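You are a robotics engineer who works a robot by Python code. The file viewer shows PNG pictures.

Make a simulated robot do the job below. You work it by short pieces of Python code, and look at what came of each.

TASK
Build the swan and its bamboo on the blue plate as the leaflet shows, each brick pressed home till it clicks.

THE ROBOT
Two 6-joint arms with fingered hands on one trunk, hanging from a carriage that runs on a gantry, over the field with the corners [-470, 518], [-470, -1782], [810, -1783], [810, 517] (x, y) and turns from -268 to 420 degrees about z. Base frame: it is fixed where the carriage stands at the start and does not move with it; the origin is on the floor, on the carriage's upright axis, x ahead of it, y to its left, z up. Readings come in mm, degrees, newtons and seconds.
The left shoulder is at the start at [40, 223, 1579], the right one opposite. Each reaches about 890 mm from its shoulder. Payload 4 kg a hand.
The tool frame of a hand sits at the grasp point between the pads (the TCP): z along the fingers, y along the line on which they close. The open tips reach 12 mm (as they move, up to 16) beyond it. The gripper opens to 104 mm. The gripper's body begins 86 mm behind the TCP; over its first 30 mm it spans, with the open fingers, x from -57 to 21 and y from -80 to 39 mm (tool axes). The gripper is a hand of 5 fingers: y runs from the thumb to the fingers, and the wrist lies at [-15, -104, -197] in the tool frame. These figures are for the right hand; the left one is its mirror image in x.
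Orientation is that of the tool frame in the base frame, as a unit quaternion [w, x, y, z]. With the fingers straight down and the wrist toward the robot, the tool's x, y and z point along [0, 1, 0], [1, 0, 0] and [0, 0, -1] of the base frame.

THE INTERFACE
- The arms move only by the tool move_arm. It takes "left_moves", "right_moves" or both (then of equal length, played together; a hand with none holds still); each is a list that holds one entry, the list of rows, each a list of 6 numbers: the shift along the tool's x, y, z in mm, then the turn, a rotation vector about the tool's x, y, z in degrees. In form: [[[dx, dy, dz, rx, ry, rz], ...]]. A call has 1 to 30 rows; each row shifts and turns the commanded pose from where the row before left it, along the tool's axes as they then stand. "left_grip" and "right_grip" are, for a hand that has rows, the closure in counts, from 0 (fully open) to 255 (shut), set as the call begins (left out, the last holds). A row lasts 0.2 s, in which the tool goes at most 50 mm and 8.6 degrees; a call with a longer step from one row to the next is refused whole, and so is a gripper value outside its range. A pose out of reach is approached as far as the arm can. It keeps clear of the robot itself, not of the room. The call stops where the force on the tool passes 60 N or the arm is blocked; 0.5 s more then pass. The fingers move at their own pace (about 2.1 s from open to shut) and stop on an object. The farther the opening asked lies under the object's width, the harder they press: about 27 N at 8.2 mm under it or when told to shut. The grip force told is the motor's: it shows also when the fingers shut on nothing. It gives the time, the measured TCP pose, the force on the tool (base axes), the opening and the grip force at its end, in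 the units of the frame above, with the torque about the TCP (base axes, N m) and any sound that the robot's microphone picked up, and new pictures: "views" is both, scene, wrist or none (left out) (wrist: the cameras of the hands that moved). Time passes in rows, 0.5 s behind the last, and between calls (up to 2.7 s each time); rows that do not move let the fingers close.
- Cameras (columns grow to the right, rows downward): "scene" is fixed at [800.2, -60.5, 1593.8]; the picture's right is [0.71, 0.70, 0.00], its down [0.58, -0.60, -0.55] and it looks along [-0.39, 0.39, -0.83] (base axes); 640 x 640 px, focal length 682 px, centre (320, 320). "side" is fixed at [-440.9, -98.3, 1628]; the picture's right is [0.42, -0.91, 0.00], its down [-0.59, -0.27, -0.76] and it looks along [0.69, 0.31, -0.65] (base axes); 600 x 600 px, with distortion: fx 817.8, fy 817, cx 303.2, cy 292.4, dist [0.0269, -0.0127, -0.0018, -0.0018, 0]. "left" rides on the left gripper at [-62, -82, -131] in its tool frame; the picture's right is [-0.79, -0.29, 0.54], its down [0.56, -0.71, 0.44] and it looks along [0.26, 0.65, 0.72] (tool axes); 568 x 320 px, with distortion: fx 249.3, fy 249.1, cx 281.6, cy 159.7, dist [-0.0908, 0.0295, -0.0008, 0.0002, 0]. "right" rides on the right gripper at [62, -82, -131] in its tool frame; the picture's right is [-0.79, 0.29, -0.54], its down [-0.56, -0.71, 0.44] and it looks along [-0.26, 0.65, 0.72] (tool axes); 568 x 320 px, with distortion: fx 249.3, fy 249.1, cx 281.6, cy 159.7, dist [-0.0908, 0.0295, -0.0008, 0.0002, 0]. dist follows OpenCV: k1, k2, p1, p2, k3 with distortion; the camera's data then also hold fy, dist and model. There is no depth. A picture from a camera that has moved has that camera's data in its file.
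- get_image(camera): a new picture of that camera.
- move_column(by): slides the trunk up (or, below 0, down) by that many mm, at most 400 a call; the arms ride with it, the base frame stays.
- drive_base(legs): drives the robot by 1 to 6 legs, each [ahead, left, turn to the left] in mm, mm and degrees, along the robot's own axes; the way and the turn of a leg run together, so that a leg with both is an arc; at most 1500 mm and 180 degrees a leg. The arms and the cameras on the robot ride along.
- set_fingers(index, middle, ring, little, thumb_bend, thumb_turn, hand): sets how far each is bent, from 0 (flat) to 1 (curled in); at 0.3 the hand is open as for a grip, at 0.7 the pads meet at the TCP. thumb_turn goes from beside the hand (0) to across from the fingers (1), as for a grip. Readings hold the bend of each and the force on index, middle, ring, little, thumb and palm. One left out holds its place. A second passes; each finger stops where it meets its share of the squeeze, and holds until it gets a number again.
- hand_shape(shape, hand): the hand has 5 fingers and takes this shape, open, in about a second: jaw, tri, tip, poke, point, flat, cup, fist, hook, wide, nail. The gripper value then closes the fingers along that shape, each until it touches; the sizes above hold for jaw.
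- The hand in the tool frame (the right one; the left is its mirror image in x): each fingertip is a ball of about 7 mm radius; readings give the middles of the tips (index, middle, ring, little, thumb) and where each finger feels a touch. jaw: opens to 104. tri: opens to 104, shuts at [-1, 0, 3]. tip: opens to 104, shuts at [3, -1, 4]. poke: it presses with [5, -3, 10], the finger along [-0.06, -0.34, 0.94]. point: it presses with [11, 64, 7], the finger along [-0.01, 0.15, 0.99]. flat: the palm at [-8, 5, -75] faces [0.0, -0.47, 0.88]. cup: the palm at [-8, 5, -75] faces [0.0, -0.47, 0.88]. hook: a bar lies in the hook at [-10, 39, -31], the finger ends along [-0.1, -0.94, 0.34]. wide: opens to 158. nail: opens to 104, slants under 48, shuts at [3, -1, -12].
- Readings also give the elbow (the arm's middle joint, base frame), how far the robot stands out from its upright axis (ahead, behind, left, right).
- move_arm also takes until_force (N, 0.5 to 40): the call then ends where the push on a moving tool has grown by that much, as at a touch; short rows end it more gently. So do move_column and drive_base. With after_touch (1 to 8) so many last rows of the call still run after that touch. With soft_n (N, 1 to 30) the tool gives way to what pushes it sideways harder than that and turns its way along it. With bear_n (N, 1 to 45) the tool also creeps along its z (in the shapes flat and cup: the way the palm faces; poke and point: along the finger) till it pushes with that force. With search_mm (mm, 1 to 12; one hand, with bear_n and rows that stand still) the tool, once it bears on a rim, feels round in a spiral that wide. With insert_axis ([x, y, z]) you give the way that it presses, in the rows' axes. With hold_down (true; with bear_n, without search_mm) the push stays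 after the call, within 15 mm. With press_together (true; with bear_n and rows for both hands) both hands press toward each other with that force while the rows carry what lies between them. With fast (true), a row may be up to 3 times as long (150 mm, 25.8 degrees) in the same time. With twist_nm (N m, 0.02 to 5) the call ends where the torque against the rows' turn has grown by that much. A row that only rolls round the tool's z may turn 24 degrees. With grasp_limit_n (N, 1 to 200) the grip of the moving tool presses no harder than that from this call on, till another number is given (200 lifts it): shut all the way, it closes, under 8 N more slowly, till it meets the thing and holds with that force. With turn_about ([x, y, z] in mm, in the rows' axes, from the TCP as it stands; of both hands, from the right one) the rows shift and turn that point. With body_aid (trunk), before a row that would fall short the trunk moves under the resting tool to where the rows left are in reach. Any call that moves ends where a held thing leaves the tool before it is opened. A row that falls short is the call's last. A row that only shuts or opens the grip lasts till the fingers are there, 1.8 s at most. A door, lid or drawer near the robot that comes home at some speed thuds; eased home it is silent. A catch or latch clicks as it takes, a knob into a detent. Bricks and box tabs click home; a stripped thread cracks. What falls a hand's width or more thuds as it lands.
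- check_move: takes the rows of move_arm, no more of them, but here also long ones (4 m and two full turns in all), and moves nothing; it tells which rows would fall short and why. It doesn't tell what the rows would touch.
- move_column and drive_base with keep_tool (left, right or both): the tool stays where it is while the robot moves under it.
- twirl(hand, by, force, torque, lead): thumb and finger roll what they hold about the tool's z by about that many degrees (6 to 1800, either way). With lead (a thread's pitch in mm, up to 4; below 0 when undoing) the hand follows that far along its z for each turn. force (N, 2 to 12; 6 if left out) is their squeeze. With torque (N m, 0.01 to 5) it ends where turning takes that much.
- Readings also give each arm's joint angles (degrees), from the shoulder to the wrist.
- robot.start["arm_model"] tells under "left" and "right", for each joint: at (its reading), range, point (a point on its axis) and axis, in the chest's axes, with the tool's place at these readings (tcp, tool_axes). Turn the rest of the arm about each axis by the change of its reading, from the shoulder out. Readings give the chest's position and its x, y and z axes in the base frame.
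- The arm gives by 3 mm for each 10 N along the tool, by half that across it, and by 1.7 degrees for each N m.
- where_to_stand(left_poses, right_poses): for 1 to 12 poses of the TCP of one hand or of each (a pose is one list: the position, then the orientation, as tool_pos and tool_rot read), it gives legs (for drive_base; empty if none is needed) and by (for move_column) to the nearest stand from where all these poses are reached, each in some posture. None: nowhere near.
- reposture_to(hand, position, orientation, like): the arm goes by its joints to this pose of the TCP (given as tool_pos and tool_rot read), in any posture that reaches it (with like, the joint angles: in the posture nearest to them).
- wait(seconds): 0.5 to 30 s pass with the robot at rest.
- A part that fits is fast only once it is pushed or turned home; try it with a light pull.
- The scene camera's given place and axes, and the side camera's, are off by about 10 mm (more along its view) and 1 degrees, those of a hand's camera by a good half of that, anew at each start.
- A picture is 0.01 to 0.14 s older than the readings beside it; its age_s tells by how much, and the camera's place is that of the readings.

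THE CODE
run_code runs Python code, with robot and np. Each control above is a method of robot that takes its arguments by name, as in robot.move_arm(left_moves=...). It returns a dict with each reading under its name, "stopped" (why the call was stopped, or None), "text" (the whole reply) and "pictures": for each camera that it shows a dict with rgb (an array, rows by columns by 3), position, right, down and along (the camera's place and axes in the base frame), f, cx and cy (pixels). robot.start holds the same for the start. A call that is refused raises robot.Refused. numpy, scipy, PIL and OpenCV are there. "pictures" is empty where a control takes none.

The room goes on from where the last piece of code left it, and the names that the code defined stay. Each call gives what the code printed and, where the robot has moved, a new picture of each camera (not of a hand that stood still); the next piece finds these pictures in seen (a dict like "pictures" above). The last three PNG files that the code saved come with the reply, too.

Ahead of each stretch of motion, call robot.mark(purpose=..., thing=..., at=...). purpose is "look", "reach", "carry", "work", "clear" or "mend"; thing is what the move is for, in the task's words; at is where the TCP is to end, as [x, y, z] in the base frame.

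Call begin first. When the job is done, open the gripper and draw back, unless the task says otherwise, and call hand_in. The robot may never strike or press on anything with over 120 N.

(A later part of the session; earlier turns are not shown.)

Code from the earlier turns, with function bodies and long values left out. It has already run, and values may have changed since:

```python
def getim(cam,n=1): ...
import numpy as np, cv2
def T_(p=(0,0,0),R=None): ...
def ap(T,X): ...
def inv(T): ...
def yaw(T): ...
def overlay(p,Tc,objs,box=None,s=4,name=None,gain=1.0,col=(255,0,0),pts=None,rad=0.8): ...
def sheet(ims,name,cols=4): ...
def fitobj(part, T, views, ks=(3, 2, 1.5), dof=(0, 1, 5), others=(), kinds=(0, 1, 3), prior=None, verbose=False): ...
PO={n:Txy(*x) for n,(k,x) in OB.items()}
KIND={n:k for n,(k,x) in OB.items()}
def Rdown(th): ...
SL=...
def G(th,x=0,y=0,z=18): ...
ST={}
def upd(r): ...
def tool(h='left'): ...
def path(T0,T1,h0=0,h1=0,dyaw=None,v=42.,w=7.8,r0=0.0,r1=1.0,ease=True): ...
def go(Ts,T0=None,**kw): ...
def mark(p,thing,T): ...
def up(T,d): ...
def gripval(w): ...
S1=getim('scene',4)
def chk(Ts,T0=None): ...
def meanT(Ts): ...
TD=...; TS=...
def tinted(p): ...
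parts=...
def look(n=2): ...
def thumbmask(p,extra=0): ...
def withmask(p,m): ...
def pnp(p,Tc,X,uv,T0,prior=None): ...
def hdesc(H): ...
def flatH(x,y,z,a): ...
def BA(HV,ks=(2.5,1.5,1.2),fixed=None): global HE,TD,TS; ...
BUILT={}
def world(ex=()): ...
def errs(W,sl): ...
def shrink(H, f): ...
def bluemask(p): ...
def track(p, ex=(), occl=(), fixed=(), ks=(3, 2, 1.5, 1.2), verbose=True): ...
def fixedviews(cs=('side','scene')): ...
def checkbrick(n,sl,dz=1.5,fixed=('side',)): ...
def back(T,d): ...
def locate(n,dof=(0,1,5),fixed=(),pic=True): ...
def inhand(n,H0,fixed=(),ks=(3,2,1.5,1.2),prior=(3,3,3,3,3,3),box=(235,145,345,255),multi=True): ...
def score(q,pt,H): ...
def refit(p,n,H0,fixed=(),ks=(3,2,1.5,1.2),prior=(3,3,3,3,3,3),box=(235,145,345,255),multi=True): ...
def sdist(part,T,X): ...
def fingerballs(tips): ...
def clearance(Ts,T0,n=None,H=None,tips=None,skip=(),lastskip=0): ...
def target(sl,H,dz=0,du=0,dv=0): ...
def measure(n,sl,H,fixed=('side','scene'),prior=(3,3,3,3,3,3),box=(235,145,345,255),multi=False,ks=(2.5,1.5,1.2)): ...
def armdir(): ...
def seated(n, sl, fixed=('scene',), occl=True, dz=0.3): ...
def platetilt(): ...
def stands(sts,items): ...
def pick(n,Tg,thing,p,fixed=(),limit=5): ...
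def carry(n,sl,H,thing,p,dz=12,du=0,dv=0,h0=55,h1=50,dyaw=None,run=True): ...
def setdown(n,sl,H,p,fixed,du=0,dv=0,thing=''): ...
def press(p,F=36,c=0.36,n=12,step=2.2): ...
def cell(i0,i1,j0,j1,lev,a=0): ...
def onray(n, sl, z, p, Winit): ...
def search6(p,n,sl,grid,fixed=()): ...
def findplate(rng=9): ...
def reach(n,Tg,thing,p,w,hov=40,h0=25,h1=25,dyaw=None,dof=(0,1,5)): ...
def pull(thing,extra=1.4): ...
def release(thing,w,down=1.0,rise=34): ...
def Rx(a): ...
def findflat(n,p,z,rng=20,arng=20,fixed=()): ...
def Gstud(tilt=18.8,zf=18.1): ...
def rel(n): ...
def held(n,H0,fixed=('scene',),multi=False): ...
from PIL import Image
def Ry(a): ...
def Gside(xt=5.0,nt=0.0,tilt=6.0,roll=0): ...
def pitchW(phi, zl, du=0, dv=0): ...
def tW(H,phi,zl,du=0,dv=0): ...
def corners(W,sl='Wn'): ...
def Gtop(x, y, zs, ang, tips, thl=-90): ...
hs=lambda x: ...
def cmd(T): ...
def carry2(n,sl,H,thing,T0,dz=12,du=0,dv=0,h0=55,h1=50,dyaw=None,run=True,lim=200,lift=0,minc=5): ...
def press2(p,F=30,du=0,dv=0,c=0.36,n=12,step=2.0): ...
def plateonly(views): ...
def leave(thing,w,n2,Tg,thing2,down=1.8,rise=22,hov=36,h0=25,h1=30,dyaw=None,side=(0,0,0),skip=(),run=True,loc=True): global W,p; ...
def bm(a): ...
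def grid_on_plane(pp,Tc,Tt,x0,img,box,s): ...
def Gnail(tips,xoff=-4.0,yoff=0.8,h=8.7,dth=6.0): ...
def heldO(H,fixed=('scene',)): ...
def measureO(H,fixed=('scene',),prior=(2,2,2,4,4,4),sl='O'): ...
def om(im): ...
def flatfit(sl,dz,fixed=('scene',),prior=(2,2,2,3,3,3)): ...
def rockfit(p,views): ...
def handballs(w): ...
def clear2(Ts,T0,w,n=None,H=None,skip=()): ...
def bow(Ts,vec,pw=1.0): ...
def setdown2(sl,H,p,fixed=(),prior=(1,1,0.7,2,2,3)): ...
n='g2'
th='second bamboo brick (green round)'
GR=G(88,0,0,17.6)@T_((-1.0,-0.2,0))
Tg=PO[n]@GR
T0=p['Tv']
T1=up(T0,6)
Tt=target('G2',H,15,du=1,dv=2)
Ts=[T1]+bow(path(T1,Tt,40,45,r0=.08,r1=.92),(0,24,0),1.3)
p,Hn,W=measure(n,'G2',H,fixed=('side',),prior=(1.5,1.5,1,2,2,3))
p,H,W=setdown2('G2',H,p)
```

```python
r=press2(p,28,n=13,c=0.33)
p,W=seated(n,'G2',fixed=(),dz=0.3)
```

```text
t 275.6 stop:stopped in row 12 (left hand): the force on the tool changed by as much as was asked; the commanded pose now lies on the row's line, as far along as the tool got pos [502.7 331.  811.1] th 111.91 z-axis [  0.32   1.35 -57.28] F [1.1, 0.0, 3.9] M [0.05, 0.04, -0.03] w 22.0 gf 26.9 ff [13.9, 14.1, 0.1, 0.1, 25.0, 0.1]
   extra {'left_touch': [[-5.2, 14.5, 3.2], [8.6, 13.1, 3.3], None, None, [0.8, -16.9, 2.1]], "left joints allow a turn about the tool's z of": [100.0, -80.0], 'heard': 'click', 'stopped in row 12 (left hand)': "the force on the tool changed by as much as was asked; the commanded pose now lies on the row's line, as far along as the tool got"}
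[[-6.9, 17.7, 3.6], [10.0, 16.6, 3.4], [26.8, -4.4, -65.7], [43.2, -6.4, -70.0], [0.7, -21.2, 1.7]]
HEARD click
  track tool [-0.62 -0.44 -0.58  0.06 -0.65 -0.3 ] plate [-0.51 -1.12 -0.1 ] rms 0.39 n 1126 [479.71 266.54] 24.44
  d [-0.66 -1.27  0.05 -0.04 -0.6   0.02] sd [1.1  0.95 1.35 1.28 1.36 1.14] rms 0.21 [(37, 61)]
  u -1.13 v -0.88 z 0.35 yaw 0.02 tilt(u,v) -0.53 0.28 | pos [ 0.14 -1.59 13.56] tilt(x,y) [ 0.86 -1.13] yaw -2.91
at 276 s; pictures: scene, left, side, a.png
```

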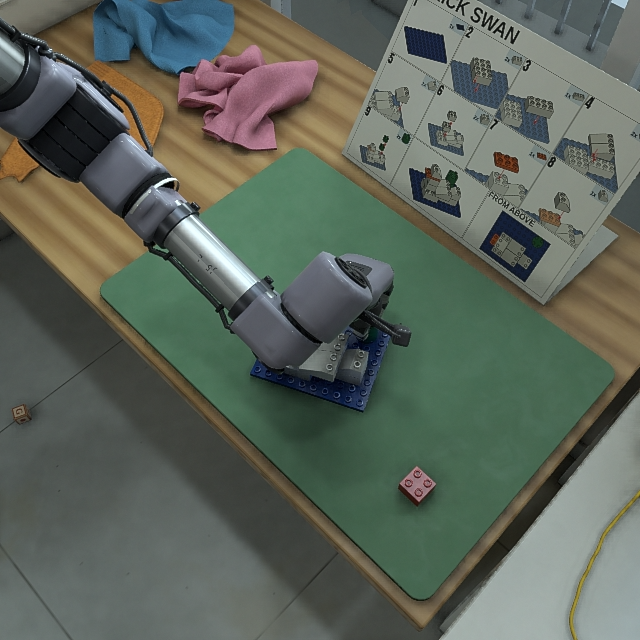

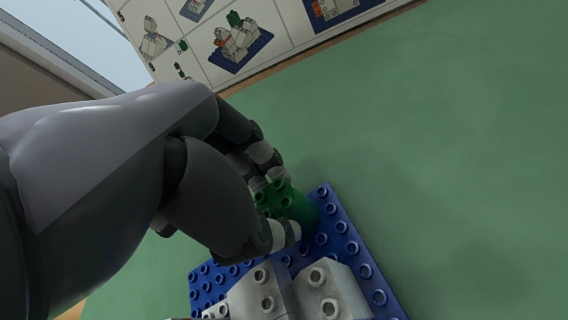

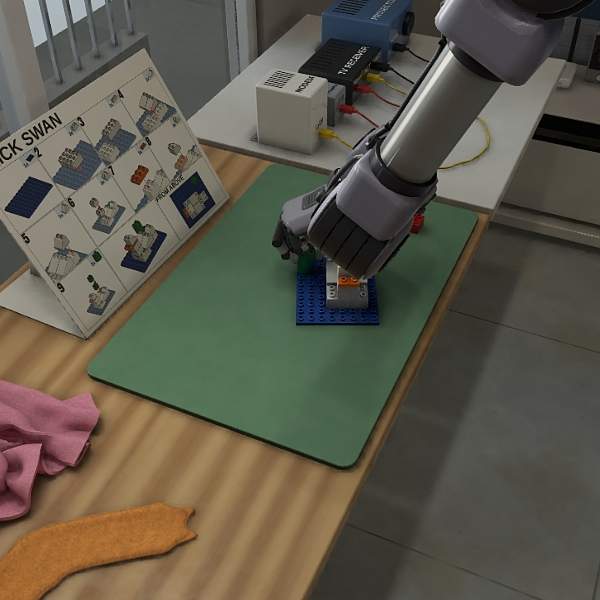

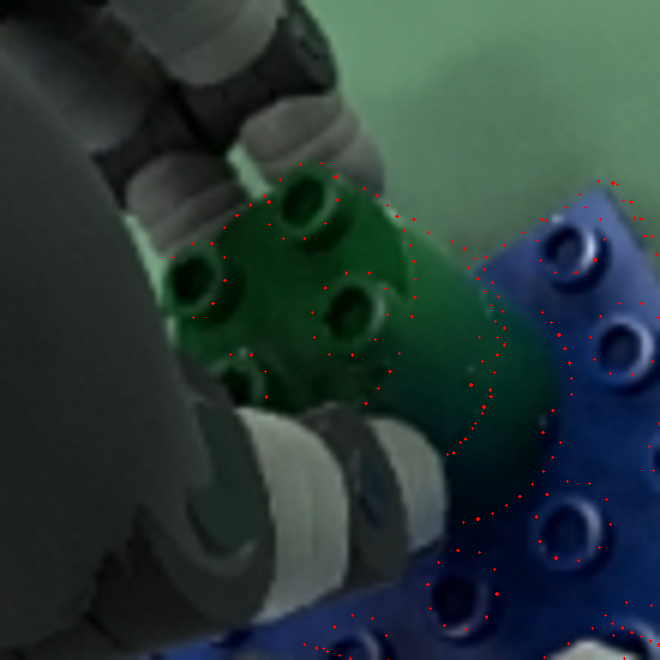

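```python
BUILT['G2']='g2'
f=pull(th); print('pull',f)
T0=tool(); ev=PO['plate'][:3,1]
Tr=[up(T0,-1.8),T_(ev*1+[0,0,-1.8])@T0,T_(ev*2+[0,0,2])@T0,T_(ev*2.5+[0,0,14])@T0,T_(ev*3+[0,0,32])@T0,T_(ev*6+[0,0,52])@T0]
Te=T_((320,330,905),Rdown(105))
Ts=bow(path(Tr[-1],Te,35,0),(0,12,0)); clear2(Tr[2:],Tr[1],42,skip=('g1','g2','plate')); clear2(Ts[:2],Tr[-1],60); clear2(Ts[2:],Ts[1],104)
if f<-0.25 and chk(Tr+Ts,T0):
    mark('clear',th,Te); go(Tr,T0,left_grip=gripval(42)); go(Ts,Tr[-1],left_grip=0); print(ST['left_fingertips'])
```

```text
t 276.7 stop:None pos [500.4 329.6 810.1] th 111.91 z-axis [  0.37   1.12 -57.29] F [-0.2, 0.7, -0.6] M [0.04, 0.0, 0.02] w 22.0 gf 27.0 ff [13.6, 13.8, 0.1, 0.1, 24.6, 0.0]
   extra {'left_mean force': [0.26, 0.08, -0.98], 'left_touch': [[-5.1, 13.9, 3.1], [8.2, 13.2, 3.0], None, None, [1.3, -17.3, 1.4]], 'right_mean force': [-0.26, 0.29, 0.23], "left joints allow a turn about the tool's z of": [100.0, -70.0]}
pull -0.98
  clear2 {'b24': (15.4, 0, 1000.0), 's23a': (2.0, 1, 1000.0), 's22b': (6.9, 2, 1000.0)}
  clear2 {}
  clear2 {}
  rows 12 left hand would fall short: row 11, 12 (row 11: joint 1 at its end (1 is at the shoulder); short by 5.0 mm and 0.0 degrees; the last pose is in reach with the trunk moved by 50.0 mm; with body_aid the robot looks for a place from which the rows are in reach)
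  ik: end [-62.  61. 122.  10. -79. 153.] err 140.5 step 16 margin 0 q6min 76
at 277 s; pictures: scene, side
```

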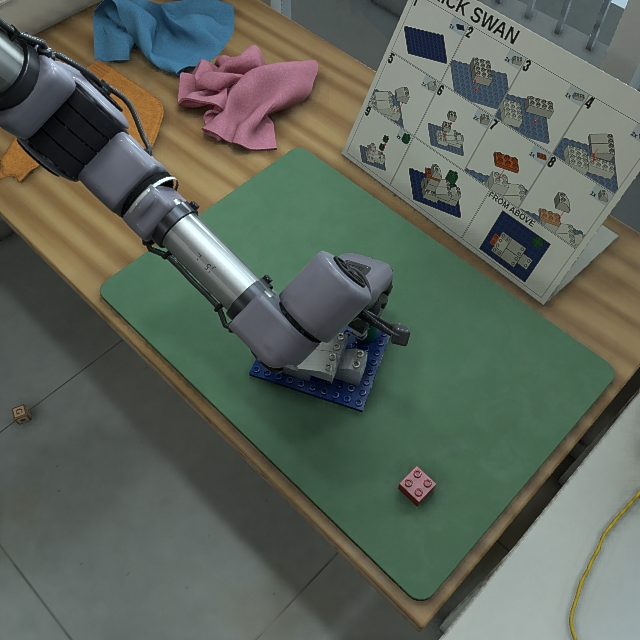

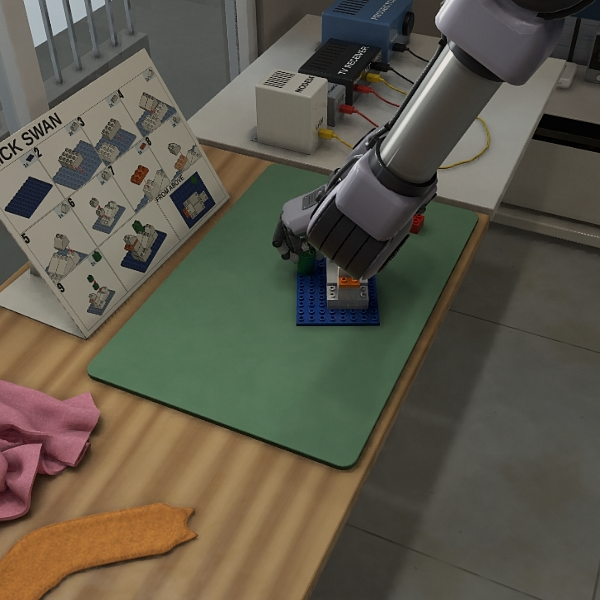

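```python
plateonly(fixedviews(('side','scene')))
T0=tool(); ev=PO['plate'][:3,1]; eu=PO['plate'][:3,0]
Tr=[up(T0,-1.2),T_(ev*1+[0,0,-1.2])@T0,T_(ev*2+eu*.7+[0,0,2])@T0,T_(ev*2.5+eu+[0,0,14])@T0,T_(ev*3+eu+[0,0,32])@T0,T_(ev*5+[0,0,50])@T0]
Te=T_((335,315,868),Rdown(115))
Ts=bow(path(Tr[-1],Te,25,0),(0,26,0)); clear2(Tr[2:],Tr[1],40,skip=('g1','g2','plate')); clear2(Ts[:2],Tr[-1],62); clear2(Ts[2:],Ts[1],104)
ok=chk(Tr+Ts,T0)
if ok:
    mark('clear',th,Te); go(Tr,T0,left_grip=gripval(40)); go(Ts,Tr[-1],left_grip=0); print(ST['left_fingertips'])
```

```text
d [-0.89 -0.82  0.02] sd [0.09 0.08 0.07] rms 0.24 [(545, 601), (458, 657)]
  plate [478.82 265.72 770.45] 24.45519810011689
  clear2 {'s23a': (3.6, 1, 1000.0), 's22b': (8.1, 2, 1000.0)}
  clear2 {}
  clear2 {}
  rows 12 every row is in reach
  ik: end [-48.  43. 112.   6. -87. 142.] err 0.0 step 8 margin 18 q6min 85
t 278.3 stop:None pos [502.4 336.1 861.2] th 111.91 z-axis [  0.5    1.03 -57.29] F [0.1, -0.6, -0.2] M [0.01, -0.01, -0.02] w 39.5 gf 0.0 ff [0.0, 0.1, 0.0, 0.0, 0.1, 0.1]
   extra {"left joints allow a turn about the tool's z of": [110.0, -70.0]}
t 280.0 stop:None pos [337.2 316.  869.5] th 114.96 z-axis [  0.14  -0.09 -57.3 ] F [-0.2, -0.1, -0.3] M [0.01, 0.01, -0.03] w 101.8 gf 0.0 ff [0.0, 0.1, 0.0, 0.0, 0.0, 0.0]
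   extra {"left joints allow a turn about the tool's z of": [40.0, -30.0]}
[[-11.3, 59.1, 2.7], [10.3, 58.7, 4.4], [25.7, -7.1, -54.5], [42.2, -9.2, -62.1], [-0.5, -59.1, 2.1]]
at 280 s; pictures: scene, left, side
```

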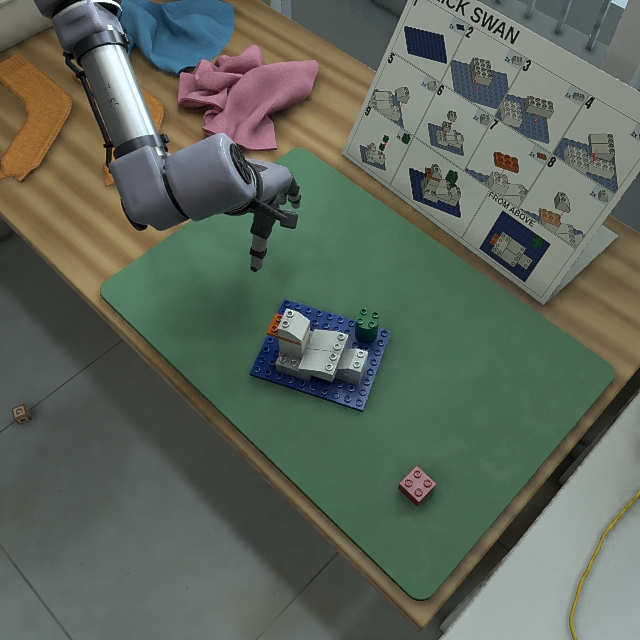

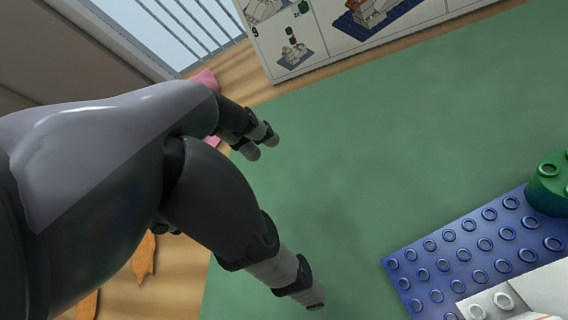

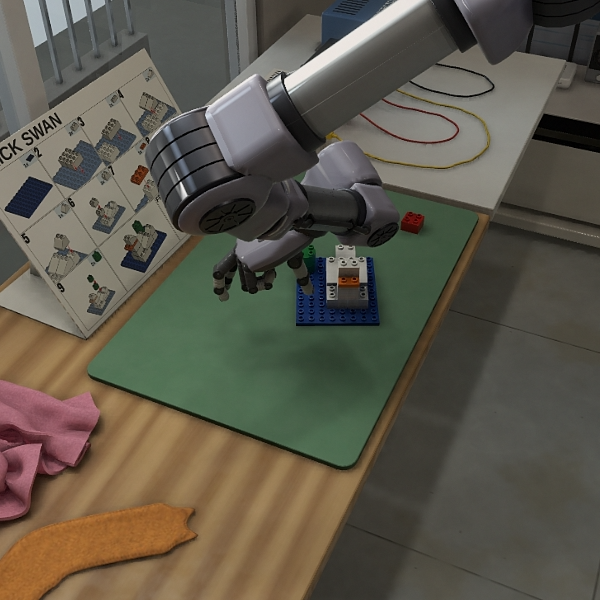

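```python
sd=getim('side',6); sc=getim('scene',6); fv=[(sd,TD),(sc,TS)]
plateonly(fv); objs_=[(parts['plate'],PO['plate'])]+[(parts[KIND[v]],PO['plate']@SL[k]) for k,v in BUILT.items()]
for k,v in BUILT.items():
    oth=[(parts[KIND[v2]],PO['plate']@SL[k2]) for k2,v2 in BUILT.items() if k2!=k]
    try:
        Wk=fitobj(parts[KIND[v]],PO['plate']@SL[k],fv,ks=(2.5,1.5,1.2),dof=(0,1,2),prior=(3,3,3),others=oth); print(k,errs(Wk,k))
    except Exception as e: print(k,'-',e)
Wr=fitobj(parts['b22'],PO['red'],fv,ks=(2.5,1.5,1.2)); print('red',Wr[:3,3],yaw(Wr),PO['red'][:3,3])
I1=Image.fromarray(sc['rgb'].astype(np.uint8)).crop((240,285,405,420)).resize((1155,945),Image.LANCZOS); I2=Image.fromarray(sd['rgb'].astype(np.uint8)).crop((285,230,390,335)).resize((945,945),Image.LANCZOS)
sheet([I1,I2],'b.png')
sheet([overlay(sc,TS,objs_,(240,285,405,420),7,gain=1.2,rad=1.1),overlay(sd,TD,objs_,(285,230,390,335),9,gain=1.2,rad=1.1)],'a.png')
```

```text
d [-0.01  0.53  0.09] sd [0.07 0.07 0.06] rms 0.23 [(575, 616), (632, 654)]
  plate [478.81 266.25 770.45] 24.54582844759502
B u 0.96 v 0.78 z -0.83 yaw 0.00 tilt(u,v) 0.00 0.00
A u 0.08 v 0.06 z -0.18 yaw 0.00 tilt(u,v) 0.00 0.00
C u -0.20 v -0.14 z -0.11 yaw 0.00 tilt(u,v) 0.00 0.00
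Wf u 0.22 v 0.42 z -0.15 yaw 0.00 tilt(u,v) 0.00 0.00
Wn u 0.29 v -0.21 z -0.05 yaw 0.00 tilt(u,v) 0.00 0.00
T u 0.35 v 0.12 z 0.18 yaw 0.00 tilt(u,v) 0.00 0.00
N1 u 0.12 v -1.03 z 0.37 yaw 0.00 tilt(u,v) 0.00 0.00
N2 u 0.27 v -0.46 z 1.79 yaw 0.00 tilt(u,v) 0.00 0.00
O u -0.13 v 0.08 z 0.32 yaw 0.00 tilt(u,v) 0.00 0.00
H u 0.18 v -0.28 z 0.12 yaw 0.00 tilt(u,v) 0.00 0.00
G1 u 0.32 v 0.62 z -0.38 yaw 0.00 tilt(u,v) 0.00 0.00
G2 u 0.02 v 0.30 z -0.17 yaw 0.00 tilt(u,v) 0.00 0.00
red [693.93 211.31 770.45] -0.7540205361479625 [693.68 211.27 770.45]
at 280 s; pictures: none, as the robot has not moved
```

```python
S=Image.new('RGB',(2100,945)); S.paste(I1,(0,0)); S.paste(I2,(1155,0)); S.save('final_close.png')
A=overlay(sc,TS,objs_,(240,285,405,420),7,gain=1.2,rad=1.1); B=overlay(sd,TD,objs_,(285,230,390,335),9,gain=1.2,rad=1.1)
S=Image.new('RGB',(2100,945)); S.paste(A,(0,0)); S.paste(B,(1155,0)); S.save('final_overlay.png')
S=Image.new('RGB',(1280,640)); S.paste(Image.fromarray(np.clip(S1['rgb'],0,255).astype(np.uint8)),(0,0)); S.paste(Image.fromarray(sc['rgb'].astype(np.uint8)),(640,0)); S.save('before_after.png')
```

```text
at 280 s; pictures: before_after.png
```

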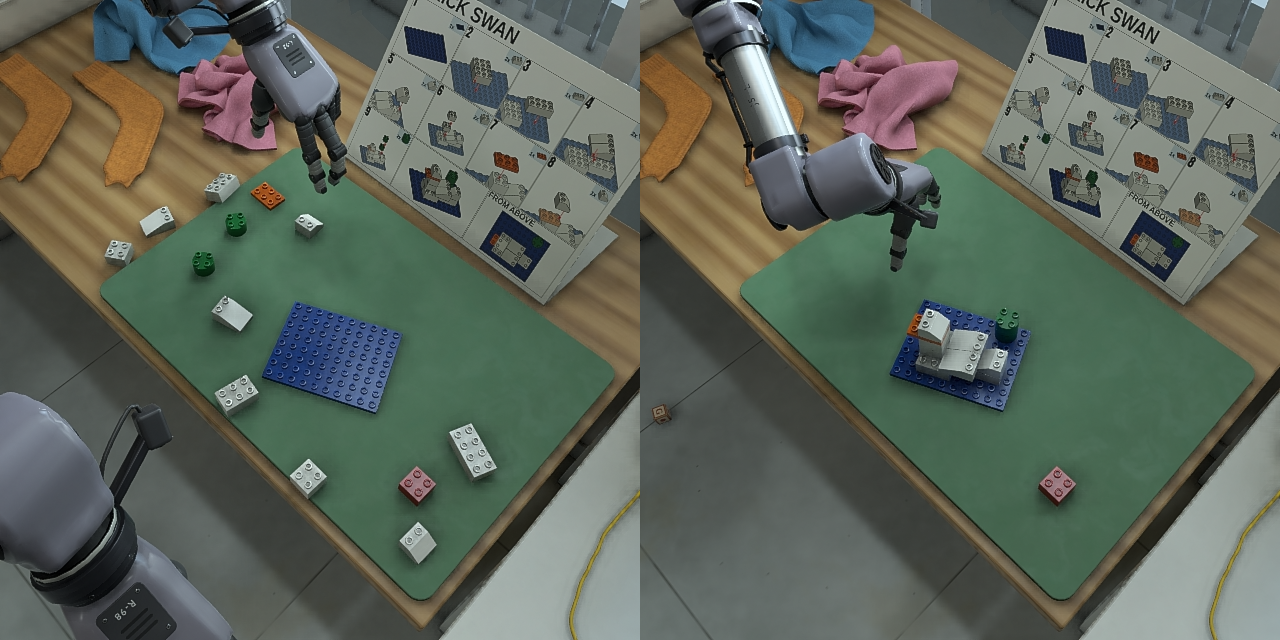

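```python
I1.save('c1.png'); I2.save('c2.png'); A.save('c3.png')
```

```text
at 280 s; pictures: c1.png, c2.png, c3.png
```

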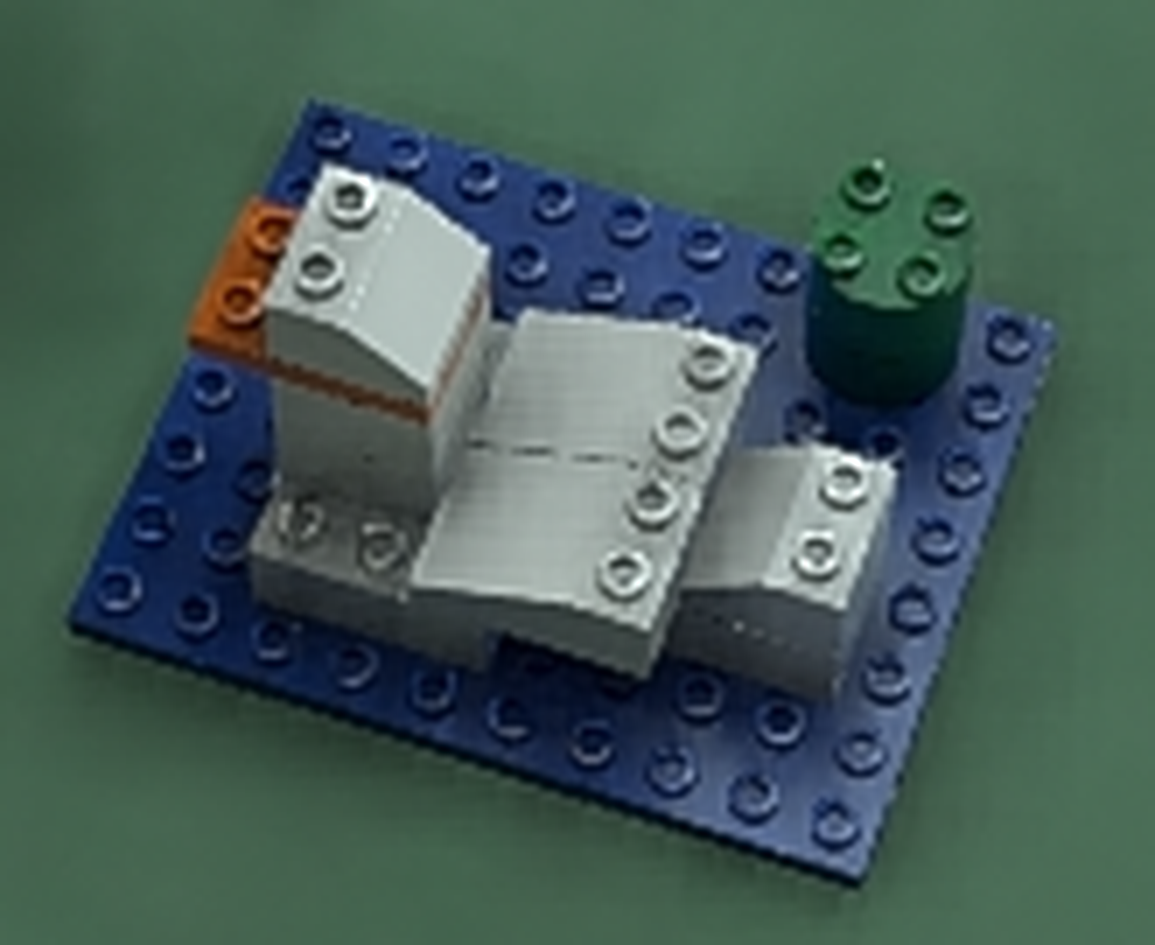

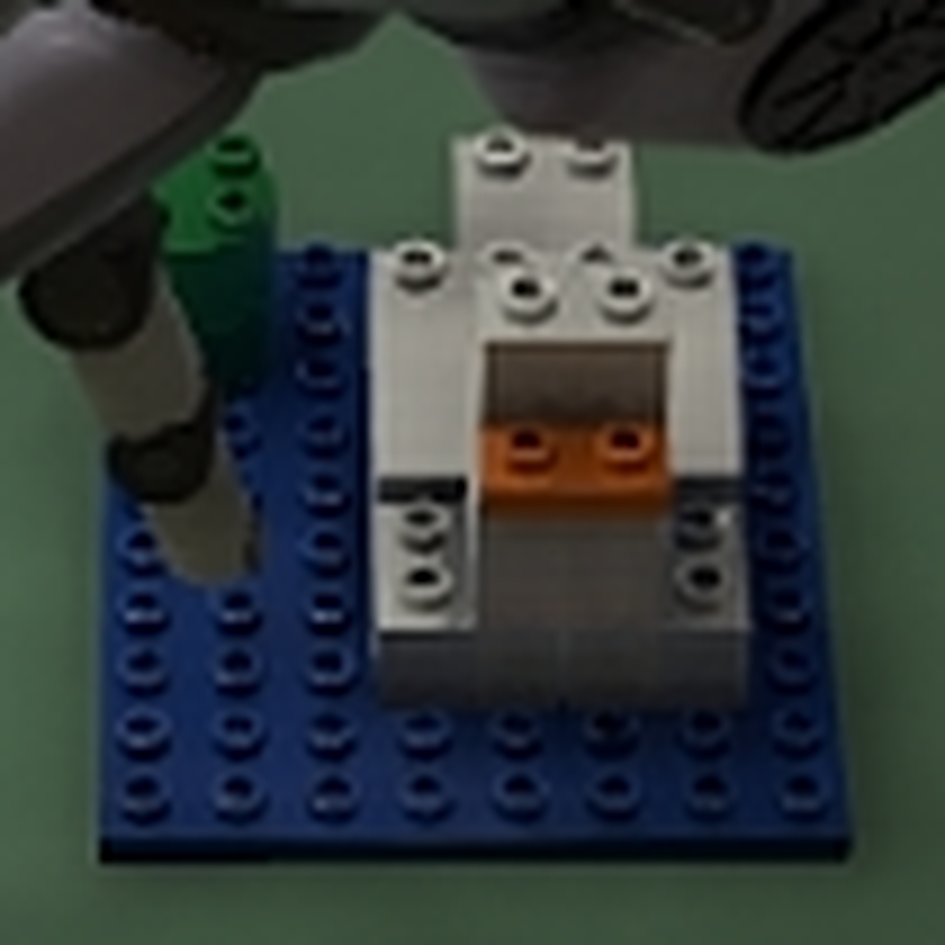

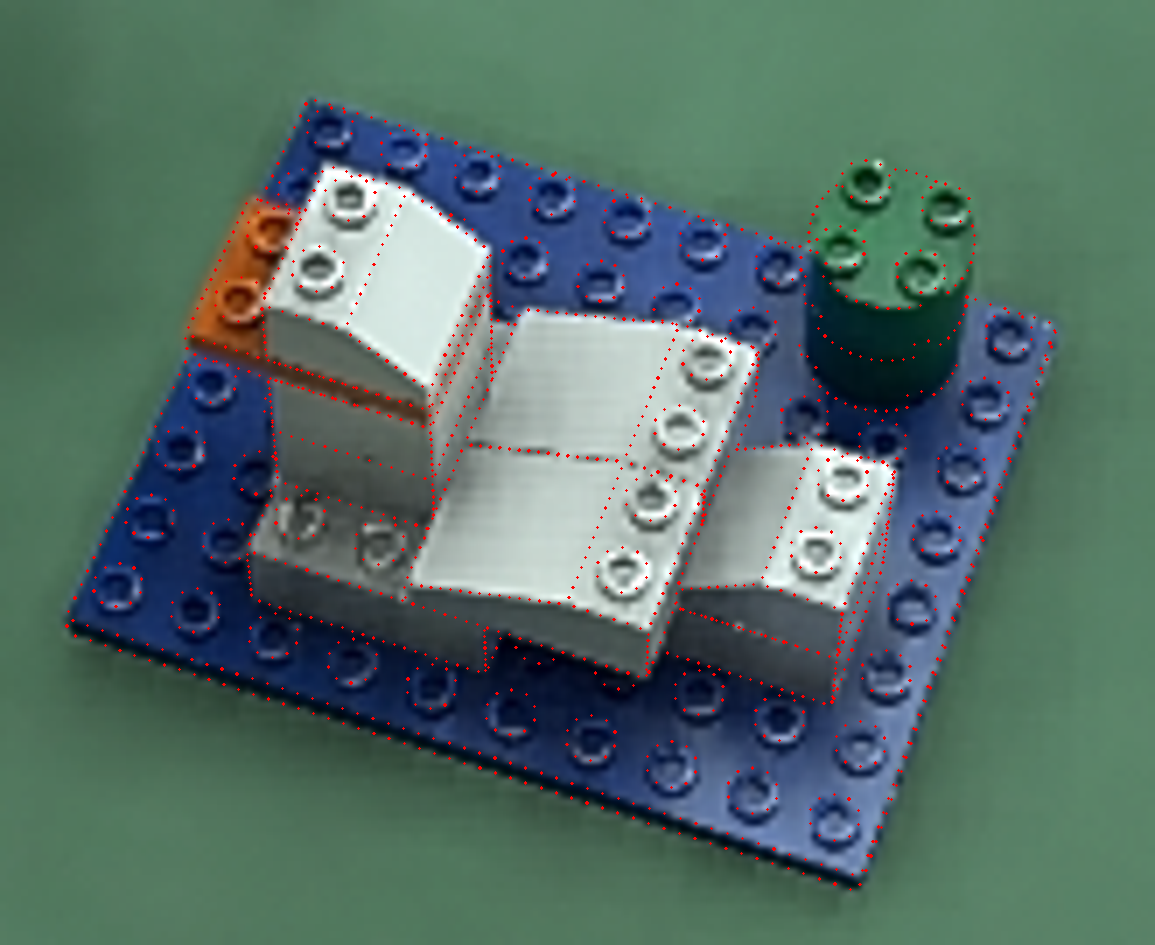

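```python
from PIL import Image
for cam in ("scene","side"):
    r = robot.get_image(camera=cam)
    p = r["pictures"][cam]
    rgb = p["rgb"]
    # crop round the plate
    P = np.array([479.0,266.0,780.0]) - np.array(p["position"])
    z = P@np.array(p["along"])
    u = p["cx"] + p["f"]*(P@np.array(p["right"]))/z
    v = p["cy"] + p["f"]*(P@np.array(p["down"]))/z
    print(cam, rgb.shape, round(u), round(v))
    im = Image.fromarray(rgb.astype(np.uint8))
    box = (int(u-110), int(v-110), int(u+110), int(v+110))
    im.crop(box).resize((880,880), Image.LANCZOS).save(f"final_{cam}_crop.png")
    if cam=="scene":
        im.save("final_scene_full.png")
print(r["text"][:1500])
```

```text
scene (640, 640, 3) 319 369
side (600, 600, 3) 336 289
taken
at 280 s; pictures: final_scene_crop.png, final_scene_full.png, final_side_crop.png
```

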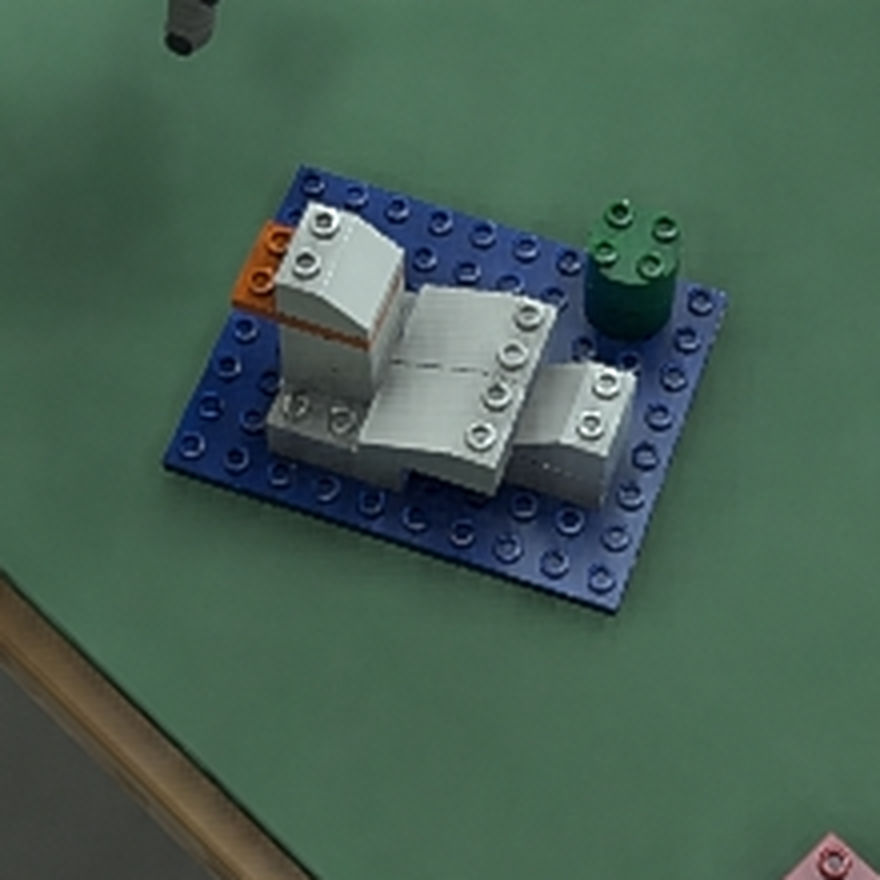

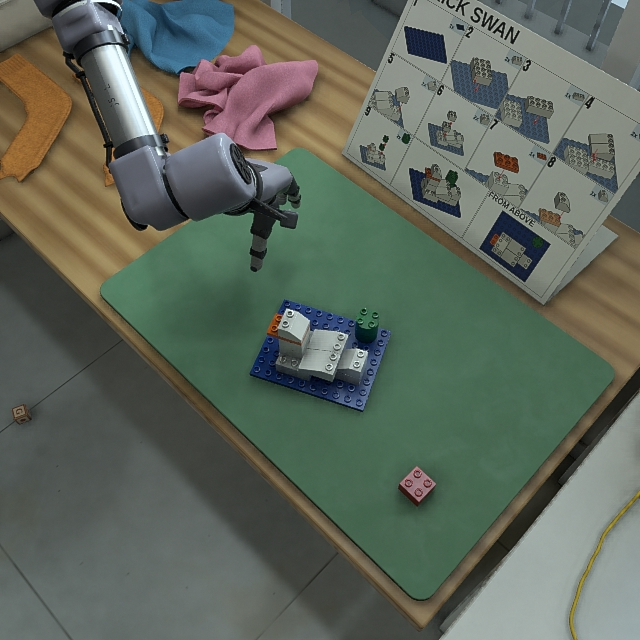

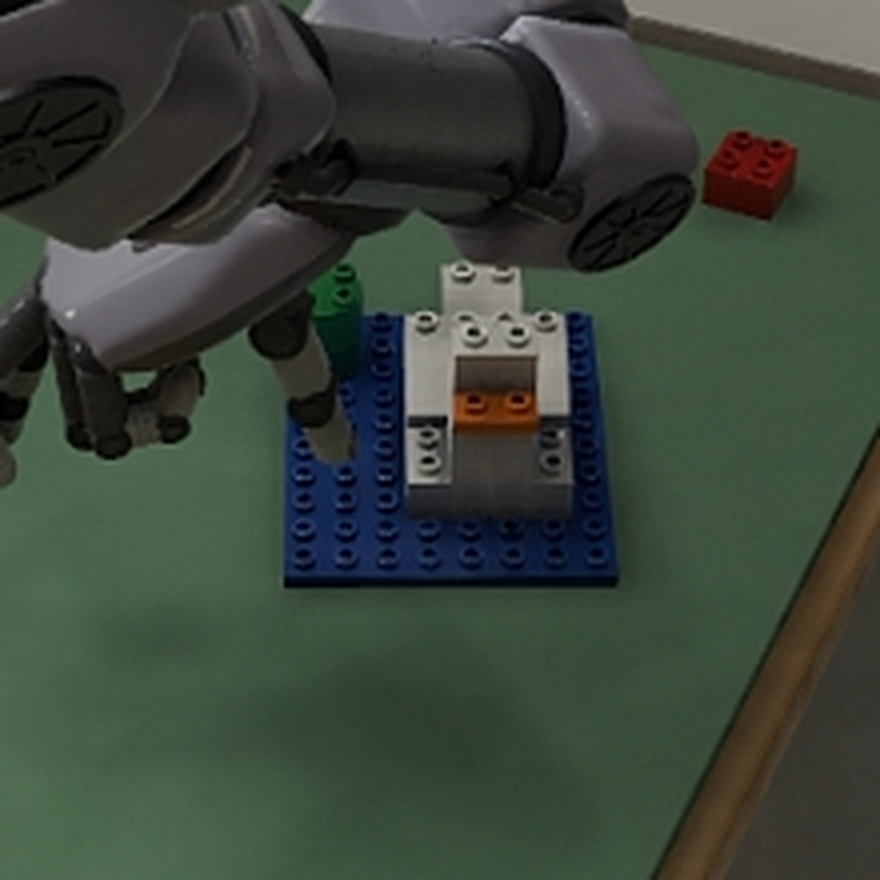

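```python
a = Image.fromarray(robot.start["pictures"]["scene"]["rgb"].astype(np.uint8))
b = Image.open("final_scene_full.png")
o = Image.new("RGB",(1280,640)); o.paste(a,(0,0)); o.paste(b,(640,0)); o.save("start_vs_end.png")
```

```text
at 280 s; pictures: start_vs_end.png
```

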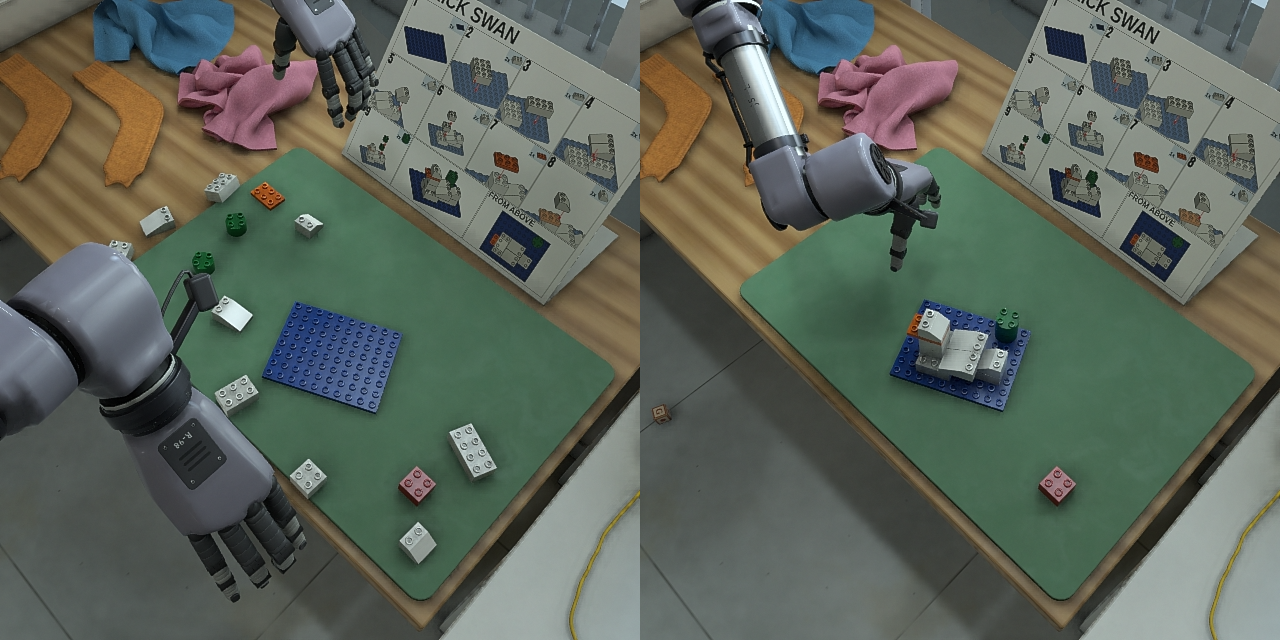

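```python
import glob, os
fs = sorted(glob.glob("**/*.png", recursive=True), key=os.path.getmtime)
sc = []
for f in fs:
    try:
        im = Image.open(f)
        if im.size==(640,640): sc.append(f)
    except Exception as e: pass
print(len(fs), len(sc), sc[:15])
# pictures kept in memory
found=[]
for k,v in list(globals().items()):
    if isinstance(v,dict):
        pp = v.get("pictures", v) if isinstance(v.get("pictures", v),dict) else {}
        s = pp.get("scene") if isinstance(pp,dict) else None
        if isinstance(s,dict) and "rgb" in s: found.append((k,s["rgb"]))
        elif "rgb" in v and getattr(v["rgb"],"shape",None)==(640,640,3): found.append((k,v["rgb"]))
print([k for k,_ in found])
ims = [(f,Image.open(f).convert("RGB")) for f in sc[:4]] + [(k,Image.fromarray(x.astype(np.uint8))) for k,x in found[:8]]
from PIL import ImageDraw
o = Image.new("RGB",(4*400,3*400))
for i,(n,im) in enumerate(ims[:12]):
    t = im.resize((400,400), Image.LANCZOS); ImageDraw.Draw(t).text((5,385),n,fill=(255,255,0))
    o.paste(t,((i%4)*400,(i//4)*400))
o.save("early.png")
```

```text
1302 400 ['pics/001_scene.png', 'pics/558_scene.png', 'pics/090_scene.png', 'pics/789_scene.png', 'pics/505_scene.png', 'pics/447_scene.png', 'pics/704_scene.png', 'pics/248_scene.png', 'pics/154_scene.png', 'pics/878_scene.png', 'pics/425_scene.png', 'pics/287_scene.png', 'pics/128_scene.png', 'pics/517_scene.png', 'pics/1096_scene.png']
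['seen', 'S0', 'S1', 'S2', 'S3']
at 280 s; pictures: early.png
```

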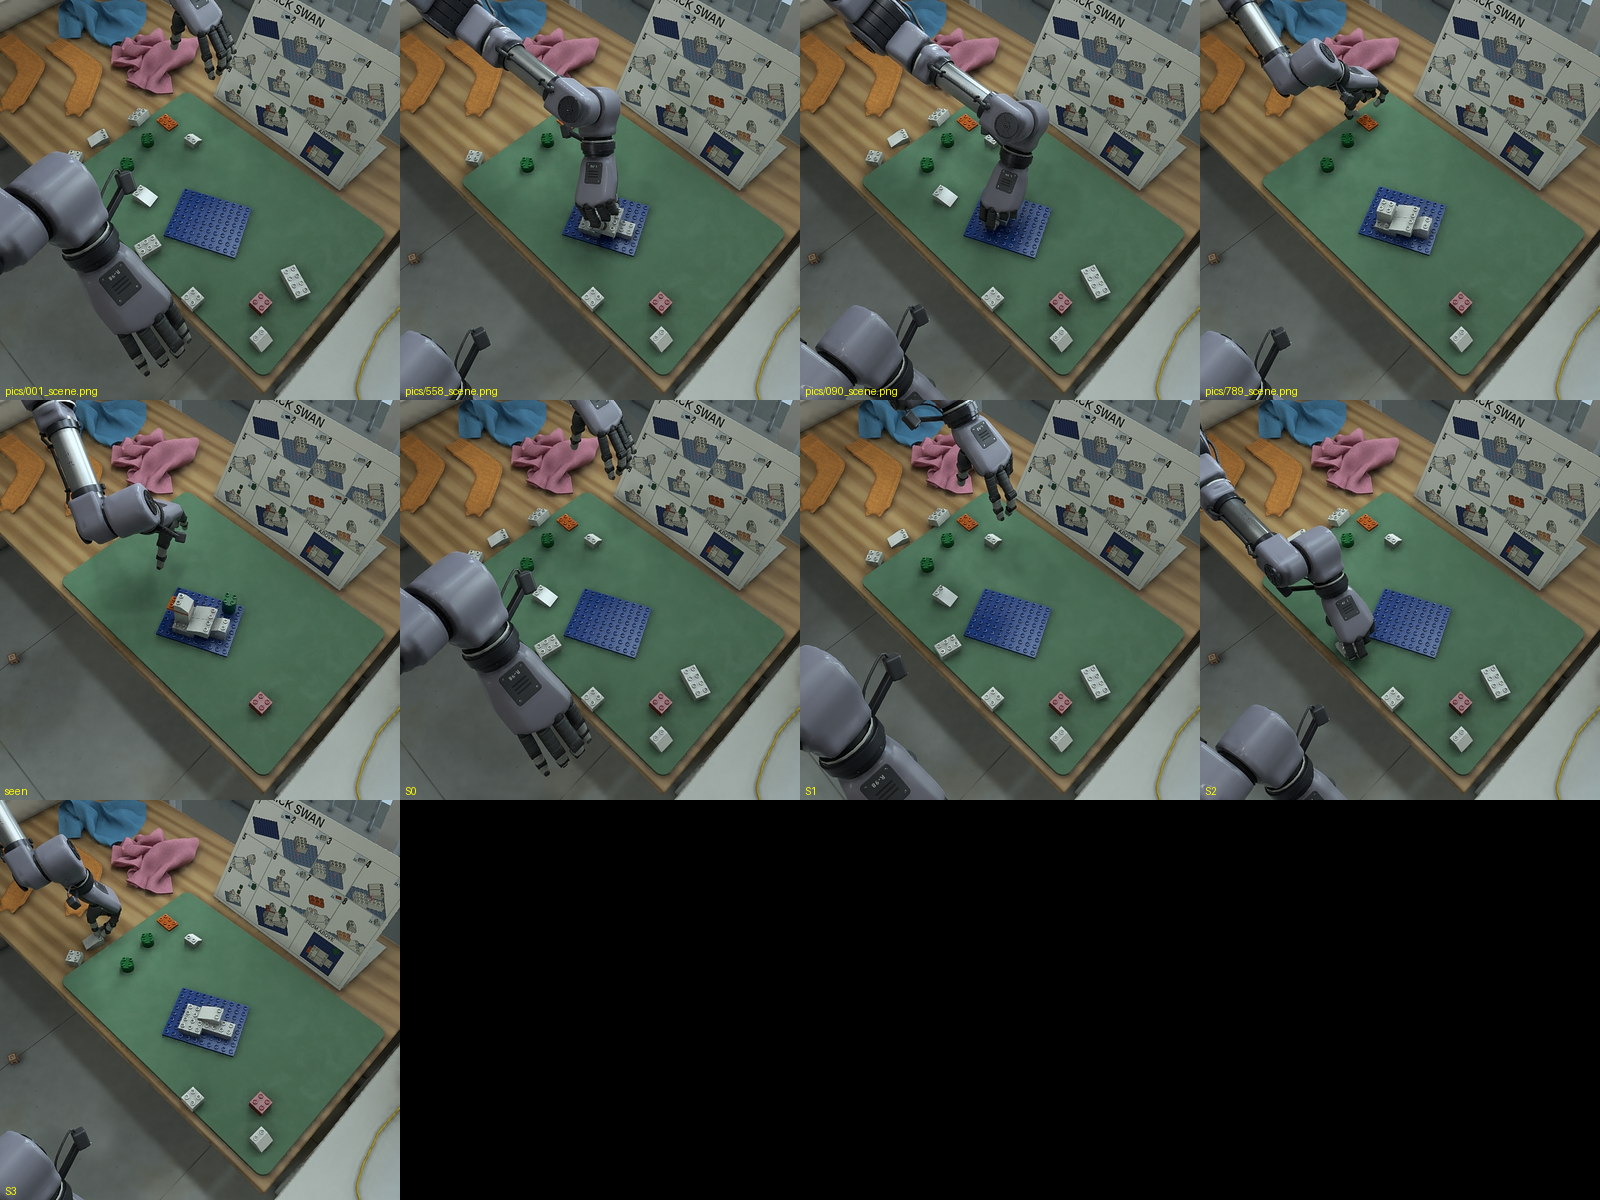

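Request:
hand_in()

```text
Handed in.
```

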